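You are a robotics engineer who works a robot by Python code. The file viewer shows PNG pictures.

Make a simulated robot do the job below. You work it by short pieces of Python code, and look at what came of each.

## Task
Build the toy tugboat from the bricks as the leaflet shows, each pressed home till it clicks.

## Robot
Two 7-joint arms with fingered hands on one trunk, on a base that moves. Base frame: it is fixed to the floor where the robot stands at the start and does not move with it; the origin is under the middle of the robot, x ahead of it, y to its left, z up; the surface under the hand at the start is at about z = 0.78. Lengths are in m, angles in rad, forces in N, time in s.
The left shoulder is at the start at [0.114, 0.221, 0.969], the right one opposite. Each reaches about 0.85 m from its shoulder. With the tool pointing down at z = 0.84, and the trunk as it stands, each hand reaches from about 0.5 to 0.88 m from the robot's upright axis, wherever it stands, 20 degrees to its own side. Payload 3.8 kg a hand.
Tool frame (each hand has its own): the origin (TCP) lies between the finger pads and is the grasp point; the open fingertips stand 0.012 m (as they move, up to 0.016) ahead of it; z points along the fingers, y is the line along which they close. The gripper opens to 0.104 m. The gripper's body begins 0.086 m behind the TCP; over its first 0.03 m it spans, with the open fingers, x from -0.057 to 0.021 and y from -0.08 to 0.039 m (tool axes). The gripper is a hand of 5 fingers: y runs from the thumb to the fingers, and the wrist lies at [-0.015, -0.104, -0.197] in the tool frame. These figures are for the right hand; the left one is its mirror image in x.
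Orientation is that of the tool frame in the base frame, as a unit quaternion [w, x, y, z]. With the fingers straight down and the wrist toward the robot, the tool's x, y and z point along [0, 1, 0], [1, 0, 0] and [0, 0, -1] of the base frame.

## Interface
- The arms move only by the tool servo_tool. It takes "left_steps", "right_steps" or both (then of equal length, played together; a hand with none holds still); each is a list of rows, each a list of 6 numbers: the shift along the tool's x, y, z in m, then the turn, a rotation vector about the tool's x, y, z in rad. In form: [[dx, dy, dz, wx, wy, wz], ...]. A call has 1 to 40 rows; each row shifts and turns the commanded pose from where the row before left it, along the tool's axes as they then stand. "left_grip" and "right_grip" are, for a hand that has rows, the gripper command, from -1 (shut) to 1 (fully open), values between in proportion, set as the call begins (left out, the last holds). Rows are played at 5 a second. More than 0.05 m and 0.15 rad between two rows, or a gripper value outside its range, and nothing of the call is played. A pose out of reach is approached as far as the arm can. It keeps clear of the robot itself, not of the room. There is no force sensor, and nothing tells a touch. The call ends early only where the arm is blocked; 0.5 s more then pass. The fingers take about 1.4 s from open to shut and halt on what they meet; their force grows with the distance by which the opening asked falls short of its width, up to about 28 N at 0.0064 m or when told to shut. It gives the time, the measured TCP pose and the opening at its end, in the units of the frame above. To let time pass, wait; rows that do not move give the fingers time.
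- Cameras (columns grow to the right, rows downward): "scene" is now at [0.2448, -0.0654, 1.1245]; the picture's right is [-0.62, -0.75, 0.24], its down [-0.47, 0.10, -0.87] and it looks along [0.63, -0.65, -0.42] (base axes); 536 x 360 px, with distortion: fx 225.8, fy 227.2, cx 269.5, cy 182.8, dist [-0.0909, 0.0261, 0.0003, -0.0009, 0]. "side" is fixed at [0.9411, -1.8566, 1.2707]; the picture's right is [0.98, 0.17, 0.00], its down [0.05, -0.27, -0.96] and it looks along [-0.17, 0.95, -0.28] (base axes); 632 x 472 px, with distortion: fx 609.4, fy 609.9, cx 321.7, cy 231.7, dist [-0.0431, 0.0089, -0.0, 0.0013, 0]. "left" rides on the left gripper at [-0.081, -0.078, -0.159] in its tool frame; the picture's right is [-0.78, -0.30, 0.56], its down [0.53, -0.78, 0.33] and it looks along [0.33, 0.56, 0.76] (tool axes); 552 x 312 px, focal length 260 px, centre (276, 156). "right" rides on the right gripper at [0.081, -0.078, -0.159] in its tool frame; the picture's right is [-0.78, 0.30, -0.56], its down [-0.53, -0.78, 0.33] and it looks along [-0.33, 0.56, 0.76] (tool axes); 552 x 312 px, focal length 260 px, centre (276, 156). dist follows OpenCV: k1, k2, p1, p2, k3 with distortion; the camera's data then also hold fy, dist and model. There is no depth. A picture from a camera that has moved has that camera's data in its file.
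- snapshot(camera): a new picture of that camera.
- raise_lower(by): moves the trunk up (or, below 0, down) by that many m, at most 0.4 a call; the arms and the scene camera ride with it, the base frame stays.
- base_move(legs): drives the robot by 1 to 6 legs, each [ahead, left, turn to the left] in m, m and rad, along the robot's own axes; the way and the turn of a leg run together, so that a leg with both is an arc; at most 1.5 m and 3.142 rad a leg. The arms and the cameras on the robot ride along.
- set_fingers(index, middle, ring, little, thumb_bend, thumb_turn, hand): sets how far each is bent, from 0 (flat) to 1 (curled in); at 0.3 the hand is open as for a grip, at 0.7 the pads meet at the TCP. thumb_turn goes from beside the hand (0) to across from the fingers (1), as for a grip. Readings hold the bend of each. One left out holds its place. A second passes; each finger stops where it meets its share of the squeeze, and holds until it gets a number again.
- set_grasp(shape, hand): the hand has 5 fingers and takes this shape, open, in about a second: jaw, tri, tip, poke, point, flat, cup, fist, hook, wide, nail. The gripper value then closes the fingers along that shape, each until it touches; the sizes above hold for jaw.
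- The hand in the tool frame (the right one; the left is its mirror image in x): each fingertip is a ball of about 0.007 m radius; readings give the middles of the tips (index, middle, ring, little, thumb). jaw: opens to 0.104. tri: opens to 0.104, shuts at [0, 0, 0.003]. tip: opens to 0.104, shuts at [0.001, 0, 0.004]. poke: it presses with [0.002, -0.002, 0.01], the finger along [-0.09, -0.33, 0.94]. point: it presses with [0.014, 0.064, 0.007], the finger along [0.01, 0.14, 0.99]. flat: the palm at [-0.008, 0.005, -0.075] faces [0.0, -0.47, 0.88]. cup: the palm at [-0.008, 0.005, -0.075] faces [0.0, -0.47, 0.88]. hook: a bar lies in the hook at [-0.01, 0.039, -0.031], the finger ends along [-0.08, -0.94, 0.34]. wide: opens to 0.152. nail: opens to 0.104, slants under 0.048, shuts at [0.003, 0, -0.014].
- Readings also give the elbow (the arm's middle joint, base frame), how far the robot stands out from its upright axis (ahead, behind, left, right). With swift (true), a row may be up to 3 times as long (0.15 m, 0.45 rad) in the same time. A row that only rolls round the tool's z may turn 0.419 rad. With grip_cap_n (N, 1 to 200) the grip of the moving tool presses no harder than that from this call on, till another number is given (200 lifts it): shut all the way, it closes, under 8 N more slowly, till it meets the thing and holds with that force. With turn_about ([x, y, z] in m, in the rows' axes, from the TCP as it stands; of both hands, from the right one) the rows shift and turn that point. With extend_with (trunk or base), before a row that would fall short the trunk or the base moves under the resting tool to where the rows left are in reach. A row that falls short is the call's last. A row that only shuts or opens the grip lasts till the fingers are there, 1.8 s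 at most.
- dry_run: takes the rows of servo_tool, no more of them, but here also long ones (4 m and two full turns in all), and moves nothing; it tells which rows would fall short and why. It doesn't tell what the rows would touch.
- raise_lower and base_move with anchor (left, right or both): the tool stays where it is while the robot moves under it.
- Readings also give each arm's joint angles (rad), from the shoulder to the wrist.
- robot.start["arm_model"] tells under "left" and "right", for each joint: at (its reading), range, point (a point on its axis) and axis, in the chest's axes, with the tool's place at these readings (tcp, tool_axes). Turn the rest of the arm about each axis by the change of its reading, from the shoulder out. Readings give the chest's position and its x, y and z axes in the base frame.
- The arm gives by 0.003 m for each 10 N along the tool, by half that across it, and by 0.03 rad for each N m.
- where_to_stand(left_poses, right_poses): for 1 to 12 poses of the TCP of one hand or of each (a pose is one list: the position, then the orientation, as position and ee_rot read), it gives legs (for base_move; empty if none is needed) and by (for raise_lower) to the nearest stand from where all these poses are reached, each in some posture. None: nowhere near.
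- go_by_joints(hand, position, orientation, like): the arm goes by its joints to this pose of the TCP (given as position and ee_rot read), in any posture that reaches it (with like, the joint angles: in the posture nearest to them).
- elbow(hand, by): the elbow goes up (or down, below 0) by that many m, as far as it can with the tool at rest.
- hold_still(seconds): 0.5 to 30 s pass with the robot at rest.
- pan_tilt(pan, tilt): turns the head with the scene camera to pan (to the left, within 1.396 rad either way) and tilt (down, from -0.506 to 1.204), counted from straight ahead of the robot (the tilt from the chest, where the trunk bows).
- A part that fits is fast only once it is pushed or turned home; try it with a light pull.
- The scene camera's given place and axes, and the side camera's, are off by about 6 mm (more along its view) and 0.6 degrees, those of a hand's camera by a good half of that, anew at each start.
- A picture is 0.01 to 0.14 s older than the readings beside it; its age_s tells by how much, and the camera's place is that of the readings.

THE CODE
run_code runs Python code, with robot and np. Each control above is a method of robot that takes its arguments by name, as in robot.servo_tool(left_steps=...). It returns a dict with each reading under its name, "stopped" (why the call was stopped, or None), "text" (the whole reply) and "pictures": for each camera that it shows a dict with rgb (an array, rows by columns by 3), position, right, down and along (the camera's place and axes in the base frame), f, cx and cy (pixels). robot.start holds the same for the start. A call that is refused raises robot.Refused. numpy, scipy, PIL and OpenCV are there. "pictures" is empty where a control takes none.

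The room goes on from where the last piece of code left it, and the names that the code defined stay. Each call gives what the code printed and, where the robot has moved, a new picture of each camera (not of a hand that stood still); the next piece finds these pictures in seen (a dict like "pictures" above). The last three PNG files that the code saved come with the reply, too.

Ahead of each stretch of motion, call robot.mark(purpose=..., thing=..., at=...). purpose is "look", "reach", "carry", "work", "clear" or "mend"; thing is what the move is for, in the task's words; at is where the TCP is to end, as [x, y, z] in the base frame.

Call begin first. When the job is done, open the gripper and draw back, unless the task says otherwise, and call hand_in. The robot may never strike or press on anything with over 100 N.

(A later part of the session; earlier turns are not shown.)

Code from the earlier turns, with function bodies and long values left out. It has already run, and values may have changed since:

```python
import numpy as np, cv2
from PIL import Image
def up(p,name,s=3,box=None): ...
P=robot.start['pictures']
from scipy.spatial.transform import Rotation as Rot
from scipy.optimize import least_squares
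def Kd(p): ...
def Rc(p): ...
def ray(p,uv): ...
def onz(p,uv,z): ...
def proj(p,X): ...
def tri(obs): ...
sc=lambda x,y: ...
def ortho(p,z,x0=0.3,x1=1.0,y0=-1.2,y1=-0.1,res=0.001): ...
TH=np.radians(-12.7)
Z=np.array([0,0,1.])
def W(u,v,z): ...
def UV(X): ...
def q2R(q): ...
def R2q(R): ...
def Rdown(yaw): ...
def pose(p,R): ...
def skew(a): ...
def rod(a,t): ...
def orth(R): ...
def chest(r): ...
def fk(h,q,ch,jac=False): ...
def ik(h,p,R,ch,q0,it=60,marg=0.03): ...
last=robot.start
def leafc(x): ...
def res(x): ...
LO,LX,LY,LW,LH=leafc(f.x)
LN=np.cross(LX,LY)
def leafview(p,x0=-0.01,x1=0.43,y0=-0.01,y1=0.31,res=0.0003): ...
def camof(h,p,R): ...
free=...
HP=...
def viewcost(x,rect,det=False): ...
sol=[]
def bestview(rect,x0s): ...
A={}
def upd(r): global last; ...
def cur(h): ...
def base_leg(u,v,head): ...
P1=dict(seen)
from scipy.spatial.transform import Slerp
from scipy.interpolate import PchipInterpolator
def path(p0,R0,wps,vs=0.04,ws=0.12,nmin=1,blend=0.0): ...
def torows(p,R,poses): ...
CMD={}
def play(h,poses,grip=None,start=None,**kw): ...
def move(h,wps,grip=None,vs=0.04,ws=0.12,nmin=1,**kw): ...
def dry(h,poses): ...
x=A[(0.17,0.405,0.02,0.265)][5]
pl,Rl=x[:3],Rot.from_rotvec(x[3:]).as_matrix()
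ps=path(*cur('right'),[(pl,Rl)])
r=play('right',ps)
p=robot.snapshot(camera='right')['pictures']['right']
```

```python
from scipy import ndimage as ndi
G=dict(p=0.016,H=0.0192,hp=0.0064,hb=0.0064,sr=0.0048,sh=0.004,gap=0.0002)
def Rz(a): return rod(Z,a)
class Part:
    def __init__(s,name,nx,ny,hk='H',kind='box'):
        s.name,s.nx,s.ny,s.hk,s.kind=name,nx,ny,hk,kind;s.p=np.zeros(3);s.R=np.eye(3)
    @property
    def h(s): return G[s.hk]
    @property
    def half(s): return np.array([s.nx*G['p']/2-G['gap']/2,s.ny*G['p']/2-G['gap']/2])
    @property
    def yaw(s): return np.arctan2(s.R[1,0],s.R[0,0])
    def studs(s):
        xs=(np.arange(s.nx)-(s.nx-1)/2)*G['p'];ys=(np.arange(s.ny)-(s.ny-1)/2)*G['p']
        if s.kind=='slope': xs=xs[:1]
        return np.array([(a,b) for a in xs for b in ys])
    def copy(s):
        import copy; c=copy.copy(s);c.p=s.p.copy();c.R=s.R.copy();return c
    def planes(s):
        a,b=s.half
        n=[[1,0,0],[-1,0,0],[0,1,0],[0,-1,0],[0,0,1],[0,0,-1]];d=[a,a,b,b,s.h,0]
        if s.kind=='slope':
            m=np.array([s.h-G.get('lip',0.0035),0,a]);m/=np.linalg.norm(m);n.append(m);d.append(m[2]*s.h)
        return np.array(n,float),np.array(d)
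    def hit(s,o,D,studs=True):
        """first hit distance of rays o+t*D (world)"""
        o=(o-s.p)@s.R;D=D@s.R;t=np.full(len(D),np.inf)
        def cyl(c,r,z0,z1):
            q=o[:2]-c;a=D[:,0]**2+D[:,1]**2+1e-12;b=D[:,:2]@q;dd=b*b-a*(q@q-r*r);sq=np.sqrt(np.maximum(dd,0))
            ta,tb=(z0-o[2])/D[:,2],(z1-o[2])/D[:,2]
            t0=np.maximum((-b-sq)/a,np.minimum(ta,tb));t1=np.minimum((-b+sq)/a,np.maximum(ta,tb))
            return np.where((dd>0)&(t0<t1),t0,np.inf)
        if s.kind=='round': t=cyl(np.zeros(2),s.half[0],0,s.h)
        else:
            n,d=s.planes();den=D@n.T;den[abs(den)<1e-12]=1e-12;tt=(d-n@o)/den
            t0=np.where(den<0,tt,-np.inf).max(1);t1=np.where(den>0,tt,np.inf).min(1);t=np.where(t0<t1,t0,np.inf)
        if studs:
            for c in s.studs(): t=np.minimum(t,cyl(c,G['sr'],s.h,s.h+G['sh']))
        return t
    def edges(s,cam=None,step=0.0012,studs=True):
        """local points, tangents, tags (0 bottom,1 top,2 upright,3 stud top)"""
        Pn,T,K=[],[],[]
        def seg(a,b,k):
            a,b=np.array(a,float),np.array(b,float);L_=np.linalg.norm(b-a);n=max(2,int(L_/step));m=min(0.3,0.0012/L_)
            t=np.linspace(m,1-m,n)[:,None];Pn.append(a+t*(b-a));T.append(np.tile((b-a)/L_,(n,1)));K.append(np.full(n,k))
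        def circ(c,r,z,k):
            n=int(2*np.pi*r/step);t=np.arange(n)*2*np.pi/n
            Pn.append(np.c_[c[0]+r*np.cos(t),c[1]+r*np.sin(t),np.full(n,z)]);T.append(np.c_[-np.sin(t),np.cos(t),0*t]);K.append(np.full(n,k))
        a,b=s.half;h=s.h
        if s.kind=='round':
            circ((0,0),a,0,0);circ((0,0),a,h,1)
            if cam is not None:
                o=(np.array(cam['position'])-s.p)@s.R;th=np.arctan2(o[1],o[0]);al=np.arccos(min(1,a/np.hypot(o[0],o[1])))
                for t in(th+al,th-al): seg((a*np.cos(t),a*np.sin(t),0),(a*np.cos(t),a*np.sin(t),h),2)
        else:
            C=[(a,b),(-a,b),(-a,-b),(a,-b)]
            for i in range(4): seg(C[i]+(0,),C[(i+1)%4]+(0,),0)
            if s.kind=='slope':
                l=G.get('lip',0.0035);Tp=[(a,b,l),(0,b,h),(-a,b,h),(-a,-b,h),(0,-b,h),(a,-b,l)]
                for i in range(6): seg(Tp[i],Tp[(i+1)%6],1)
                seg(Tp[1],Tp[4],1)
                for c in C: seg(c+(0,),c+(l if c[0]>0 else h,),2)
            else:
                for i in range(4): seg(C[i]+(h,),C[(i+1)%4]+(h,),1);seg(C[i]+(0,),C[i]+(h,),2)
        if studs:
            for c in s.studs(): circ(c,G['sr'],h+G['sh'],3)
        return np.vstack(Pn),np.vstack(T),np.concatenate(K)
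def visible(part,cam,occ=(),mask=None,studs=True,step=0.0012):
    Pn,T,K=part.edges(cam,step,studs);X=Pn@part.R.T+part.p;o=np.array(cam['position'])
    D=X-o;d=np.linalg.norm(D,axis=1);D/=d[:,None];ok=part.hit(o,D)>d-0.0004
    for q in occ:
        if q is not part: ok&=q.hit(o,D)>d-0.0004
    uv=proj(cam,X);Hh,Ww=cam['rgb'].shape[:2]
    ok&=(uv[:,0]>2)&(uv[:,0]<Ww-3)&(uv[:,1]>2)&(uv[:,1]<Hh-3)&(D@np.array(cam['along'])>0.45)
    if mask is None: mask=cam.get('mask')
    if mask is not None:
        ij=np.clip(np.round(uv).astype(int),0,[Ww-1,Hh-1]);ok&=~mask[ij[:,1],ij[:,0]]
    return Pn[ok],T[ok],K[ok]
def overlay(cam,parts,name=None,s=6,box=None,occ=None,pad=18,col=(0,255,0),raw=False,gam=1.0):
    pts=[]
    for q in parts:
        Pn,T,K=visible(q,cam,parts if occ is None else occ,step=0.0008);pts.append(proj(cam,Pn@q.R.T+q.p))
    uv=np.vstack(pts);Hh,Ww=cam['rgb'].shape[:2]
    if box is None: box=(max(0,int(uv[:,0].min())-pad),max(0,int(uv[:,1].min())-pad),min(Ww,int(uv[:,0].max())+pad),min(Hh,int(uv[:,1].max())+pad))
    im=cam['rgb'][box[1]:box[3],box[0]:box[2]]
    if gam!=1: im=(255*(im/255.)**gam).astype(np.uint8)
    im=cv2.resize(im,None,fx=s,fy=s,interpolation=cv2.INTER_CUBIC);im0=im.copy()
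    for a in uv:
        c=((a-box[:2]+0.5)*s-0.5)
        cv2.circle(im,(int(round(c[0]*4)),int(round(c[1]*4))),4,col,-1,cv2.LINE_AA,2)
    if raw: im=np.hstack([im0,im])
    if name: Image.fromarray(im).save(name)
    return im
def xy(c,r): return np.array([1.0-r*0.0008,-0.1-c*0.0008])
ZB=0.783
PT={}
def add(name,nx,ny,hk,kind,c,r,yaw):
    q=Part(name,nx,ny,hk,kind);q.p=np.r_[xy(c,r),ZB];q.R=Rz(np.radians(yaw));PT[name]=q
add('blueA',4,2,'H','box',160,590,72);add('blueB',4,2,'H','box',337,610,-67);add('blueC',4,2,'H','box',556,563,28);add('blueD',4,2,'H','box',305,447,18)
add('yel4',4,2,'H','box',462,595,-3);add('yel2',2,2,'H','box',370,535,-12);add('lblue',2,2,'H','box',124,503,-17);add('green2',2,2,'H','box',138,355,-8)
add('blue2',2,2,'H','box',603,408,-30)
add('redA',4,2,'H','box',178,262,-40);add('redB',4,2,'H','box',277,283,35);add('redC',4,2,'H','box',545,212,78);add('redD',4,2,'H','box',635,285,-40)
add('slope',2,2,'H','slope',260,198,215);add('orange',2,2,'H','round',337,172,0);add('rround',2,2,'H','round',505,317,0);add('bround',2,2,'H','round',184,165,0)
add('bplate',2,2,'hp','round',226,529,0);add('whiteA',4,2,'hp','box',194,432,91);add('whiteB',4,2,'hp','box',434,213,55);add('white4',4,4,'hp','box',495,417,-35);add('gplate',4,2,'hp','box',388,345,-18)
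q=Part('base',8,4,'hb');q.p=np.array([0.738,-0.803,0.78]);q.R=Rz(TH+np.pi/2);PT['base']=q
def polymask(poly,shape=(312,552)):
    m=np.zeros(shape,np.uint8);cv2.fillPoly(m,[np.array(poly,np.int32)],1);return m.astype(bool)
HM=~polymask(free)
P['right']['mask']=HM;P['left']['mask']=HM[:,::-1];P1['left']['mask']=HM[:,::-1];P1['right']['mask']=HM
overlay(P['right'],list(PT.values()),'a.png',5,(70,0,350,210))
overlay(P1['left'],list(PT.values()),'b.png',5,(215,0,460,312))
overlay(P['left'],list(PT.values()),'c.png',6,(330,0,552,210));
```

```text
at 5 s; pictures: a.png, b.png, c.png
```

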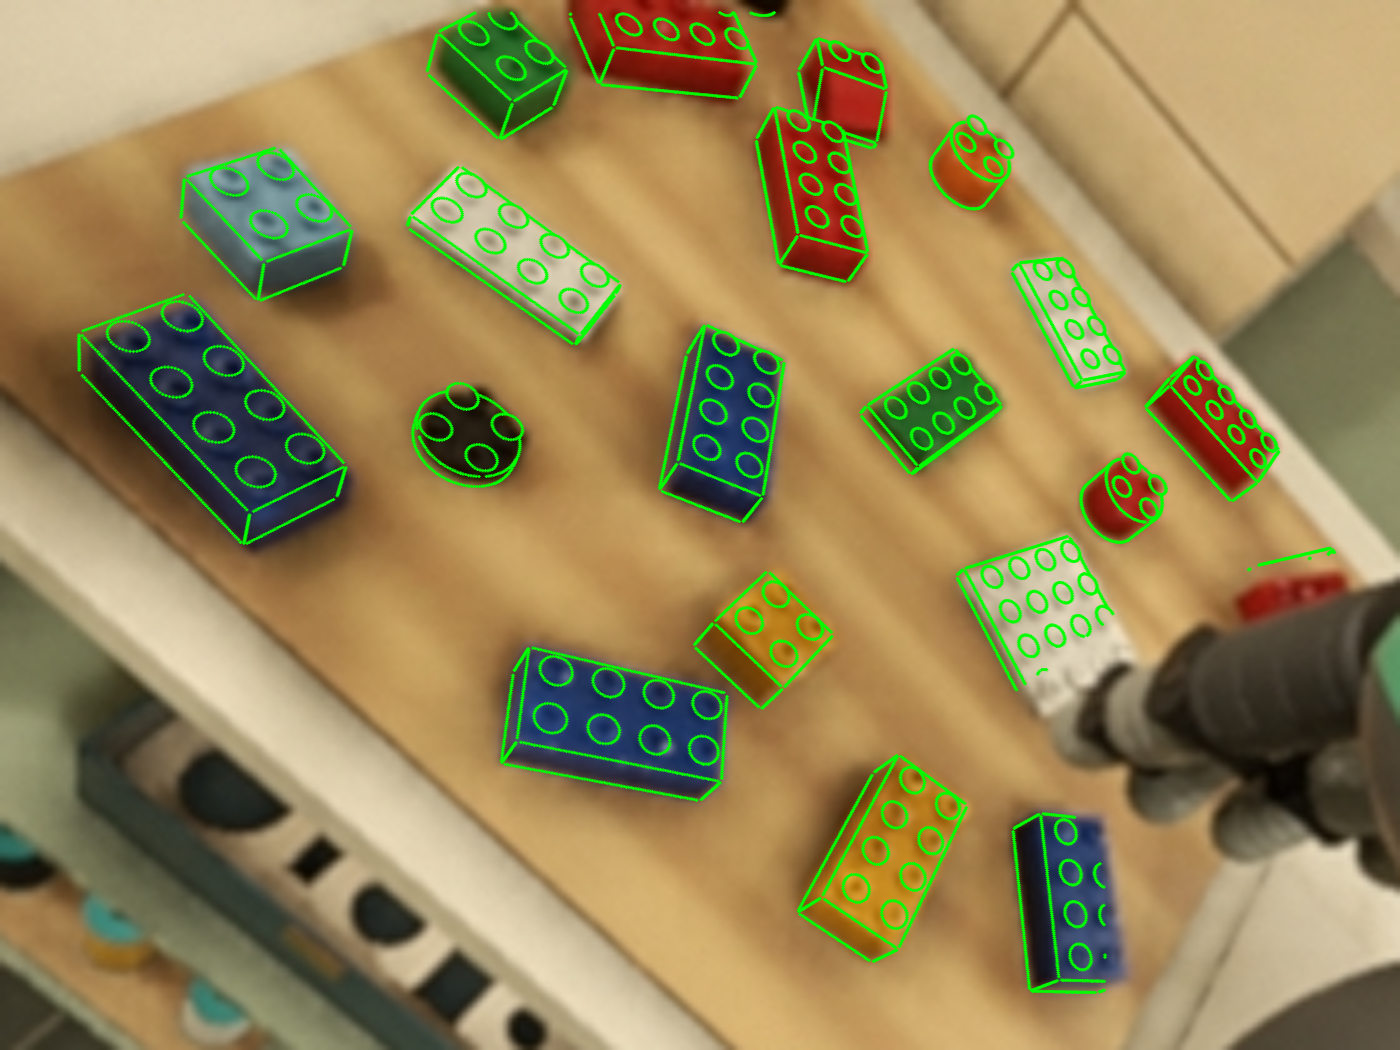

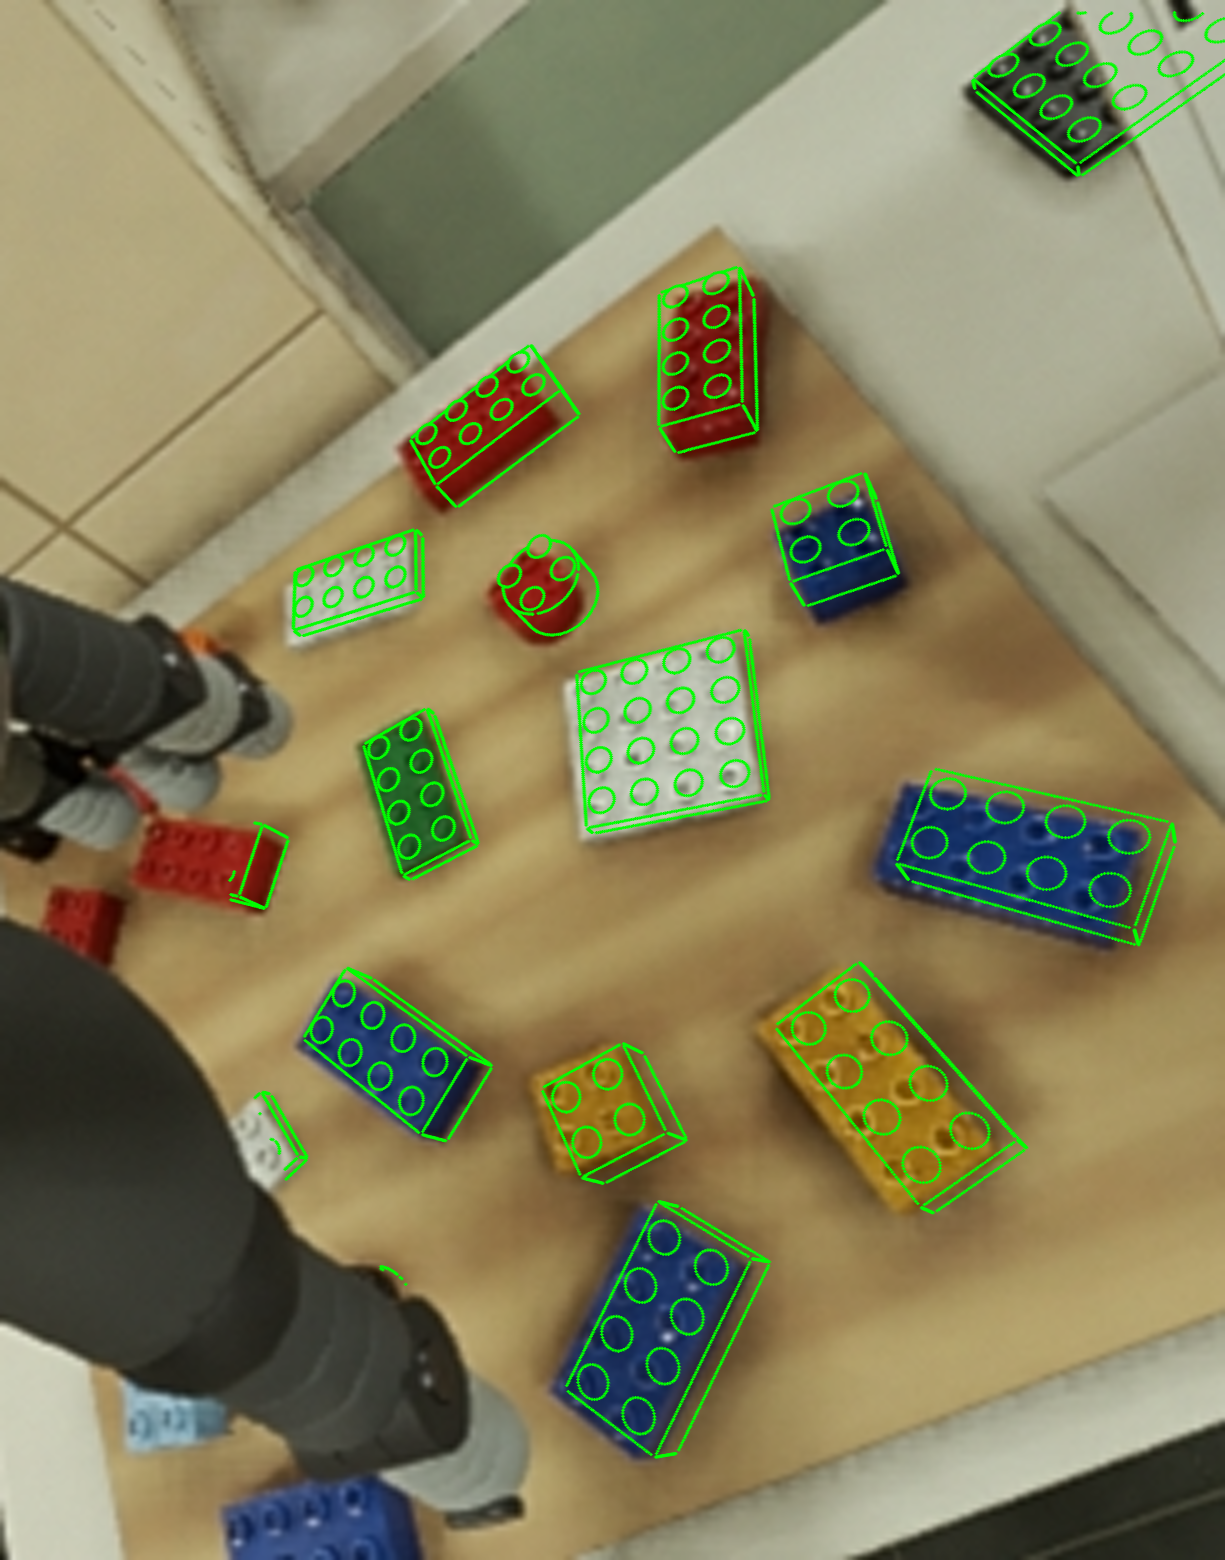

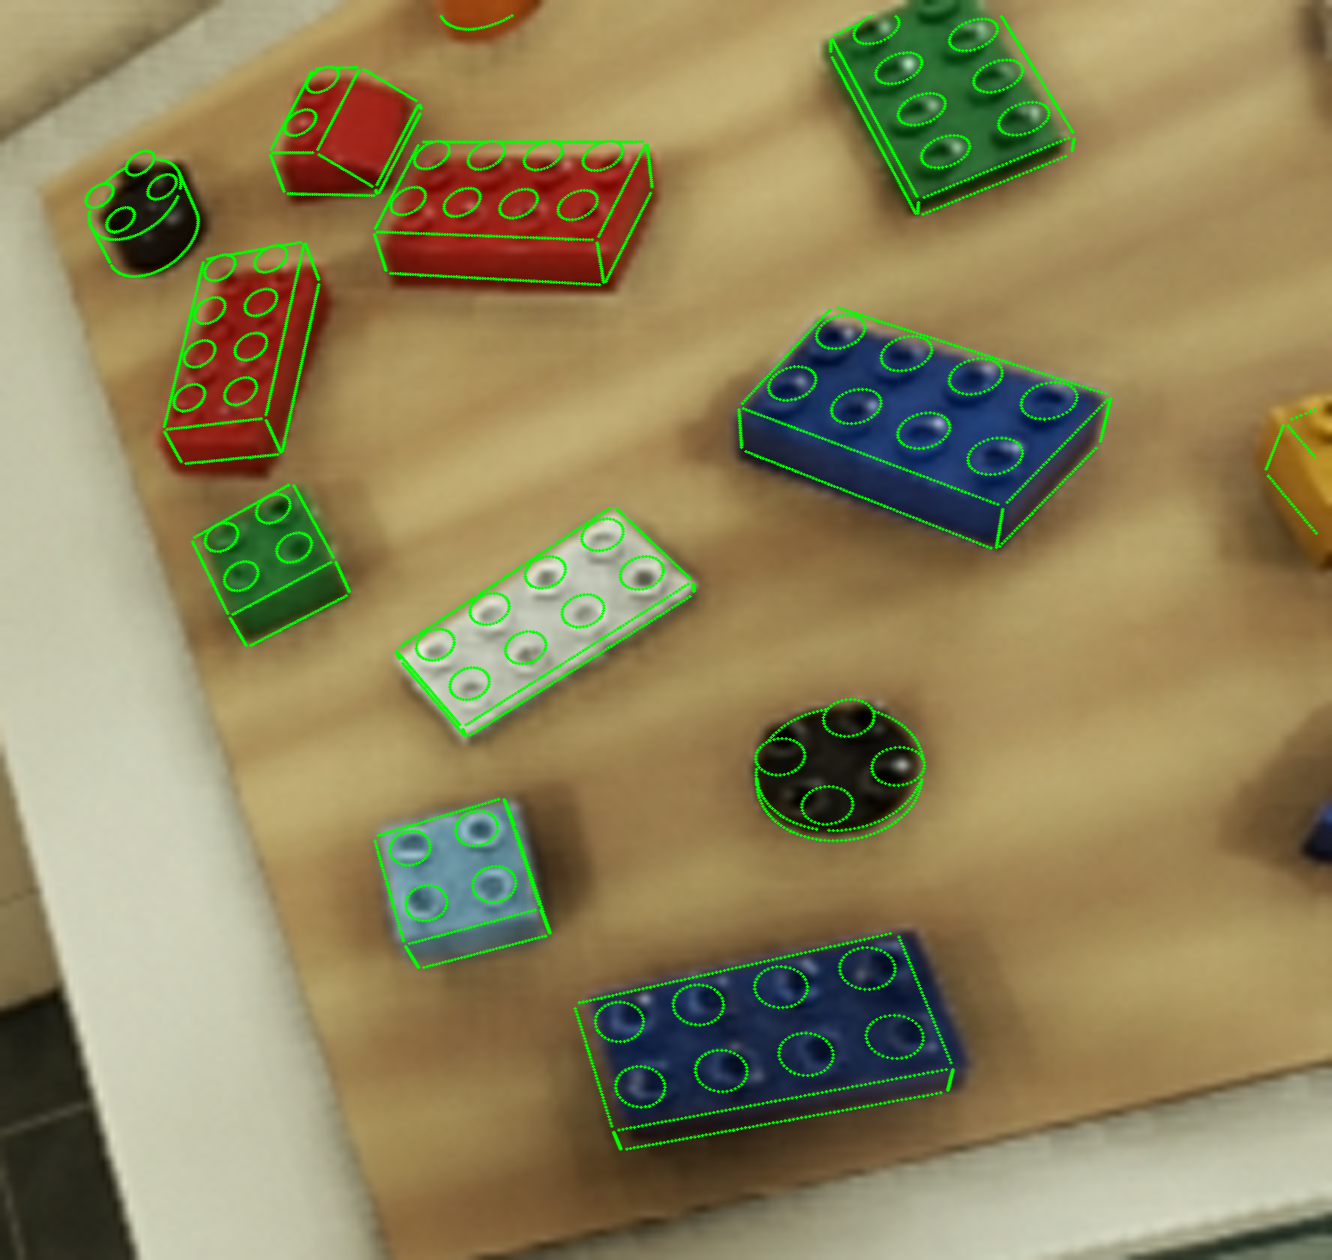

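```python
def prep(cam):
    if 'sm' not in cam:
        im=cam['rgb'].astype(np.float32);cam['sm']=[ndi.spline_filter(ndi.gaussian_filter(im[...,c],0.5),3) for c in range(3)]
    return cam['sm']
def match(cam,part,occ=(),r=3.0,studs=False,mask=None,tags=(0,1,2,3),thr=6):
    Pn,T,K=visible(part,cam,occ,mask,studs=studs);k=np.isin(K,tags);Pn,T,K=Pn[k],T[k],K[k]
    if len(Pn)<3: return None
    X=Pn@part.R.T+part.p;uv=proj(cam,X);t=proj(cam,X+1e-4*(T@part.R.T))-uv;t/=np.linalg.norm(t,axis=1,keepdims=True)+1e-12
    n=np.c_[-t[:,1],t[:,0]];s=np.arange(-r-0.5,r+0.51,0.25);sm=prep(cam);prof=0
    for o in(-0.7,0,0.7):
        c=uv[:,None]+s[None,:,None]*n[:,None]+o*t[:,None]
        prof=prof+np.stack([ndi.map_coordinates(sm[i],[c[...,1],c[...,0]],order=3,prefilter=False,mode='nearest') for i in range(3)],-1)/3
    g=np.linalg.norm(prof[:,2:]-prof[:,:-2],axis=-1)/0.5;s=s[1:-1]
    pk=np.zeros_like(g,bool);pk[:,1:-1]=(g[:,1:-1]>=g[:,:-2])&(g[:,1:-1]>g[:,2:])
    j=np.argmax(g*pk*np.exp(-0.5*(s/r)**2),1);i=np.arange(len(j));ok=pk[i,j]&(g[i,j]>thr);j=np.clip(j,1,len(s)-2)
    a,b,c=g[i,j-1],g[i,j],g[i,j+1];off=s[j]+0.25*0.5*(a-c)/np.minimum(a-2*b+c,-1e-6)
    w=np.minimum(b/35,1)*np.where(K==3,0.4,1)
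    return dict(P=Pn[ok],K=K[ok],n=n[ok],uv=(uv+off[:,None]*n)[ok],w=w[ok],h=part.h,p=G['p'],sh=G['sh'],N=len(ok))
def resid(cam,p,R,m,part=None):
    Pn=m['P']
    if part is not None:
        Pn=Pn*[G['p']/m['p'],G['p']/m['p'],1];Pn[:,2]=np.where(m['K']==3,part.h+G['sh'],Pn[:,2]*part.h/m['h'])
    return ((proj(cam,Pn@R.T+p)-m['uv'])*m['n']).sum(1)
def adj(cam,d):
    R=Rc(cam);c=dict(cam);c['position']=np.array(cam['position'])+R@d[:3];R=R@Rot.from_rotvec(d[3:]).as_matrix()
    c['right'],c['down'],c['along']=R.T;return c
def fit1(part,cams,occ=(),rs=(4,3,2,1.5),studs=False,dof=(0,1,5),prior=None,verbose=True,tags=(0,1,2,3)):
    """dof of [x,y,z,rx,ry,rz] in the world"""
    if isinstance(cams,dict): cams=[cams]
    p0,R0_=part.p.copy(),part.R.copy();x=np.zeros(len(dof));dof=list(dof)
    sg=np.array([0.01,0.01,0.01,0.3,0.3,0.3] if prior is None else prior)[dof]
    def ap(x):
        d=np.zeros(6);d[dof]=x;return p0+d[:3],Rot.from_rotvec(d[3:]).as_matrix()@R0_
    for r in rs:
        ms=[(c,match(c,part,occ,r,studs,tags=tags)) for c in cams];ms=[a for a in ms if a[1] is not None and len(a[1]['w'])>2]
        if not ms: print(part.name,'not seen');return None
        for it in range(3):
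            ws=[m['w']/np.sqrt(1+(resid(c,*ap(x),m)/(0.3*r))**2) for c,m in ms]
            o=least_squares(lambda x:np.r_[np.concatenate([resid(c,*ap(x),m)*w for (c,m),w in zip(ms,ws)]),x/sg],x,x_scale=sg,max_nfev=5);x=o.x
        part.p,part.R=ap(x)
    e=np.concatenate([resid(c,part.p,part.R,m) for c,m in ms])
    if verbose:
        d=np.zeros(6);d[dof]=x
        print('%s: uv %s yaw %.2f | moved mm %s deg %s | n %d/%d med %.2f'%(part.name,UV(part.p),np.degrees(part.yaw-TH),np.round(UV(d[:3])*1e3,2),np.round(np.degrees(UV(d[3:])),2),len(e),sum(m['N'] for c,m in ms),np.median(abs(e))))
    return np.median(abs(e))
views=[('right',P['right']),('left',P['left']),('left',P1['left']),('right',P1['right']),('scene',P['scene']),('scene',P1['scene']),('side',P['side'])]
leafocc=Part('leaf',1,1)
leafocc.planes=lambda:(np.array([LX,-LX,LY,-LY,LN,-LN]),np.array([LW+0.01,0.01,LH+0.01,0.0,0.004,0.006]))
leafocc.p=LO.copy();leafocc.studs=lambda:[]
OCC=list(PT.values())+[leafocc]
PT['redD'].R=Rz(np.radians(-48));PT['blue2'].p[:2]+=[-0.004,-0.002]
for q in PT.values(): fit1(q,[c for h,c in views[:4]]+[views[6][1]],OCC,rs=(6,5,4,3))
```

```text
blueA: uv [ 0.565  -0.1095  0.783 ] yaw 84.19 | moved mm [-0.19 -3.17  0.  ] deg [ 0.    0.   -0.51] | n 742/759 med 0.47
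blueB: uv [ 0.5788 -0.2466  0.783 ] yaw -56.66 | moved mm [-1.91  1.37  0.  ] deg [ 0.    0.   -2.36] | n 791/815 med 0.98
blueC: uv [ 0.6541 -0.4036  0.783 ] yaw 41.47 | moved mm [-1.82  7.03  0.  ] deg [0.   0.   0.77] | n 914/1045 med 1.32
blueD: uv [ 0.7008 -0.1929  0.783 ] yaw 33.97 | moved mm [-1.52  1.49  0.  ] deg [0.   0.   3.27] | n 1086/1099 med 0.94
yel4: uv [ 0.6132 -0.3378  0.783 ] yaw 10.46 | moved mm [-1.21  5.15  0.  ] deg [0.   0.   0.76] | n 920/980 med 0.98
yel2: uv [ 0.6474 -0.2586  0.783 ] yaw -3.25 | moved mm [2.35 1.99 0.  ] deg [ 0.    0.   -3.95] | n 628/641 med 1.20
lblue: uv [ 0.6266 -0.0635  0.783 ] yaw -9.85 | moved mm [-0.17 -0.56  0.  ] deg [ 0.    0.   -5.55] | n 580/580 med 0.47
green2: uv [ 0.7455 -0.049   0.783 ] yaw 0.17 | moved mm [ 0.8  -1.12  0.  ] deg [ 0.    0.   -4.53] | n 560/567 med 0.69
blue2: uv [ 0.7772 -0.4178  0.783 ] yaw -9.53 | moved mm [-4.49  5.08  0.  ] deg [0.   0.   7.77] | n 508/533 med 0.45
redA: uv [ 0.8176 -0.0618  0.783 ] yaw -34.34 | moved mm [-6.74  0.92  0.  ] deg [ 0.    0.   -7.04] | n 653/653 med 0.50
redB: uv [ 0.8203 -0.1437  0.783 ] yaw 48.22 | moved mm [-5.08 -0.09  0.  ] deg [0.   0.   0.52] | n 896/901 med 0.80
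redC: uv [ 0.9306 -0.3329  0.783 ] yaw 91.88 | moved mm [2.66 7.43 0.  ] deg [0.   0.   1.18] | n 762/781 med 0.67
redD: uv [ 0.8799 -0.4247  0.783 ] yaw -32.40 | moved mm [-6.87 -1.34  0.  ] deg [0.  0.  2.9] | n 521/553 med 0.36
slope: uv [ 0.8878 -0.1158  0.783 ] yaw -120.23 | moved mm [-0.9  -0.34  0.  ] deg [ 0.    0.   12.07] | n 535/541 med 0.75
orange: uv [ 0.9219 -0.1713  0.783 ] yaw 18.83 | moved mm [-0.68 -0.37  0.  ] deg [0.   0.   6.13] | n 285/297 med 0.79
rround: uv [ 0.8268 -0.3238  0.783 ] yaw 8.83 | moved mm [-12.14   3.74   0.  ] deg [ 0.    0.   -3.87] | n 384/396 med 1.10
bround: uv [ 0.8912 -0.0539  0.783 ] yaw 13.07 | moved mm [-9.89 -3.56  0.  ] deg [0.   0.   0.37] | n 246/253 med 0.95
bplate: uv [ 0.6255 -0.147   0.783 ] yaw 15.72 | moved mm [1.11 0.14 0.  ] deg [0.   0.   3.02] | n 346/346 med 0.56
whiteA: uv [ 0.6929 -0.1047  0.783 ] yaw 104.43 | moved mm [-1.63  0.39  0.  ] deg [0.   0.   0.73] | n 737/742 med 0.83
whiteB: uv [ 0.9045 -0.2503  0.783 ] yaw 70.65 | moved mm [-3.09  3.62  0.  ] deg [0.   0.   2.95] | n 595/598 med 0.84
white4: uv [ 0.759  -0.3332  0.783 ] yaw -19.90 | moved mm [-0.18  4.18  0.  ] deg [0.  0.  2.4] | n 864/871 med 0.73
gplate: uv [ 0.797  -0.2392  0.783 ] yaw -4.92 | moved mm [0.49 1.98 0.  ] deg [0.   0.   0.38] | n 874/897 med 0.89
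base: uv [ 0.8951 -0.6171  0.78  ] yaw 90.34 | moved mm [-1.35  3.99  0.  ] deg [0.   0.   0.34] | n 582/584 med 0.95
at 5 s; pictures: none, as the robot has not moved
```

```python
from scipy.sparse import lil_matrix
names=list(PT);cams4=['right','left','scene','side']
MOUNT={h:np.zeros(6) for h in cams4};VD=np.zeros((len(views),6));ZT=0.78
gk=['p','H','hp','hb']
def bundle(views,r):
    global ZB,ZT
    cs=[adj(c,MOUNT[h]+VD[i]) for i,(h,c) in enumerate(views)]
    ms=[(i,j,match(cs[i],PT[n],OCC,r)) for i in range(len(views)) for j,n in enumerate(names)]
    ms=[a for a in ms if a[2] is not None and len(a[2]['w'])>8]
    x0=np.r_[np.concatenate([MOUNT[h] for h in cams4]),VD.ravel(),np.concatenate([[PT[n].p[0],PT[n].p[1],PT[n].yaw] for n in names]),[G[k] for k in gk],ZB,ZT]
    nv=len(views);o1=24;o2=o1+6*nv;o3=o2+3*len(names)
    sg=np.r_[[.002]*3,[.004]*3,[.002]*3,[.004]*3,[.004]*3,[.007]*3,[.004]*3,[.007]*3,np.tile([.0005]*3+[.0015]*3,nv)]
    ws=None
    def fun(x,raw=False):
        for k,v in zip(gk,x[o3:]): G[k]=v
        cs=[adj(c,x[6*cams4.index(h):][:6]+x[o1+6*i:][:6]) for i,(h,c) in enumerate(views)]
        out=[]
        for k,(i,j,m) in enumerate(ms):
            a=x[o2+3*j:][:3];e=resid(cs[i],np.array([a[0],a[1],x[-1] if names[j]=='base' else x[-2]]),Rz(a[2]),m,PT[names[j]])
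            out.append(e if raw else e*ws[k])
        if raw: return out
        return np.r_[np.concatenate(out),x[:o2]/sg,(x[-2]-x[-1]-0.003)/0.002]
    x=x0
    for it in range(2):
        ws=[0.7*m['w']/np.sqrt(1+(e/(0.3*r))**2) for (i,j,m),e in zip(ms,fun(x,True))]
        f0=fun(x);J=np.stack([(fun(x+1e-6*np.eye(len(x))[k])-f0)/1e-6 for k in range(len(x))],1)
        x=x-np.linalg.solve(J.T@J+np.eye(len(x))*1e2,J.T@f0)
    e=np.concatenate(fun(x,True))
    for k,h in enumerate(cams4): MOUNT[h]=x[6*k:6*k+6]
    VD[:]=x[o1:o2].reshape(-1,6);ZB,ZT=x[-2:]
    for j,n in enumerate(names):
        a=x[o2+3*j:][:3];PT[n].p=np.array([a[0],a[1],ZT if n=='base' else ZB]);PT[n].R=Rz(a[2])
    print(r,np.median(abs(e)),{k:round(G[k]*1e3,2) for k in gk},ZB,ZT)
import time;t0=time.time()
for r in(5,4,3,2,1.5,1.5): bundle(views,r)
print(MOUNT,VD,time.time()-t0)
for n,q in PT.items(): print(n,UV(q.p),round(np.degrees(q.yaw-TH),1))
cs=[adj(c,MOUNT[h]+VD[i]) for i,(h,c) in enumerate(views)]
overlay(cs[6],list(PT.values()),'a.png',8,(235,210,410,345))
overlay(cs[2],list(PT.values()),'b.png',5,(215,0,460,312),occ=OCC)
overlay(cs[5],list(PT.values()),'c.png',6,(0,165,240,360),occ=OCC);
```

```text
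5 0.5137769543106556 {'p': np.float64(16.0), 'H': np.float64(16.14), 'hp': np.float64(2.4), 'hb': np.float64(1.4)} 0.7871822659564716 0.7822530799710371
4 0.33125533338552926 {'p': np.float64(15.94), 'H': np.float64(16.68), 'hp': np.float64(2.0), 'hb': np.float64(0.87)} 0.7883753748520955 0.7812201175773831
3 0.2705789048753906 {'p': np.float64(15.9), 'H': np.float64(17.04), 'hp': np.float64(2.28), 'hb': np.float64(0.56)} 0.7887876811609464 0.7809586924657713
2 0.23979577081986786 {'p': np.float64(15.86), 'H': np.float64(17.25), 'hp': np.float64(2.56), 'hb': np.float64(0.23)} 0.7889058044849634 0.7810441198099473
1.5 0.225205249892459 {'p': np.float64(15.84), 'H': np.float64(17.37), 'hp': np.float64(2.74), 'hb': np.float64(0.06)} 0.7889442994257567 0.7810536067628593
1.5 0.2250456352343546 {'p': np.float64(15.83), 'H': np.float64(17.39), 'hp': np.float64(2.82), 'hb': np.float64(-0.06)} 0.7889070552046773 0.7810746456545988
{'right': array([-0.0015, -0.0029,  0.0036, -0.0006,  0.0034, -0.0025]), 'left': array([ 0.0002,  0.0005, -0.0025,  0.0035,  0.0019, -0.0021]), 'scene': array([ 0.0042, -0.0028, -0.    , -0.0038,  0.0059,  0.0064]), 'side': array([-0.001 , -0.0012,  0.0026, -0.0008,  0.0036, -0.0081])} [[-0.0003 -0.0001 -0.      0.0005 -0.0008 -0.0005]
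 [-0.0001 -0.     -0.      0.0006 -0.0003  0.0001]
 [ 0.0001  0.     -0.0001 -0.0001  0.0006 -0.0004]
 [ 0.0002 -0.0001  0.0003 -0.0005  0.0013  0.0002]
 [ 0.     -0.0001 -0.0001 -0.0007 -0.      0.0004]
 [ 0.      0.      0.0001  0.0005  0.0003 -0.0001]
 [-0.     -0.      0.     -0.      0.0002 -0.0004]] 91.43224024772644
blueA [ 0.5644 -0.1117  0.7889] 84.0
blueB [ 0.5799 -0.2465  0.7889] -54.5
blueC [ 0.6549 -0.4056  0.7889] 42.6
blueD [ 0.6996 -0.195   0.7889] 33.5
yel4 [ 0.6137 -0.34    0.7889] 7.8
yel2 [ 0.646  -0.2595  0.7889] -7.0
lblue [ 0.6255 -0.0659  0.7889] -10.2
green2 [ 0.7426 -0.0518  0.7889] -0.5
blue2 [ 0.7743 -0.4208  0.7889] -10.8
redA [ 0.8151 -0.0643  0.7889] -34.5
redB [ 0.8176 -0.146   0.7889] 49.5
redC [ 0.9254 -0.3358  0.7889] 90.9
redD [ 0.8767 -0.427   0.7889] -31.7
slope [ 0.8847 -0.1179  0.7889] -118.2
orange [ 0.9143 -0.172   0.7889] 19.0
rround [ 0.8341 -0.3246  0.7889] 9.2
bround [ 0.8962 -0.0562  0.7889] 13.2
bplate [ 0.6246 -0.1489  0.7889] 15.8
whiteA [ 0.6925 -0.1069  0.7889] 104.6
whiteB [ 0.9031 -0.2519  0.7889] 71.3
white4 [ 0.7577 -0.3364  0.7889] -19.6
gplate [ 0.7947 -0.2412  0.7889] -4.7
base [ 0.8981 -0.6205  0.7811] 90.6
at 5 s; pictures: a.png, b.png, c.png
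```

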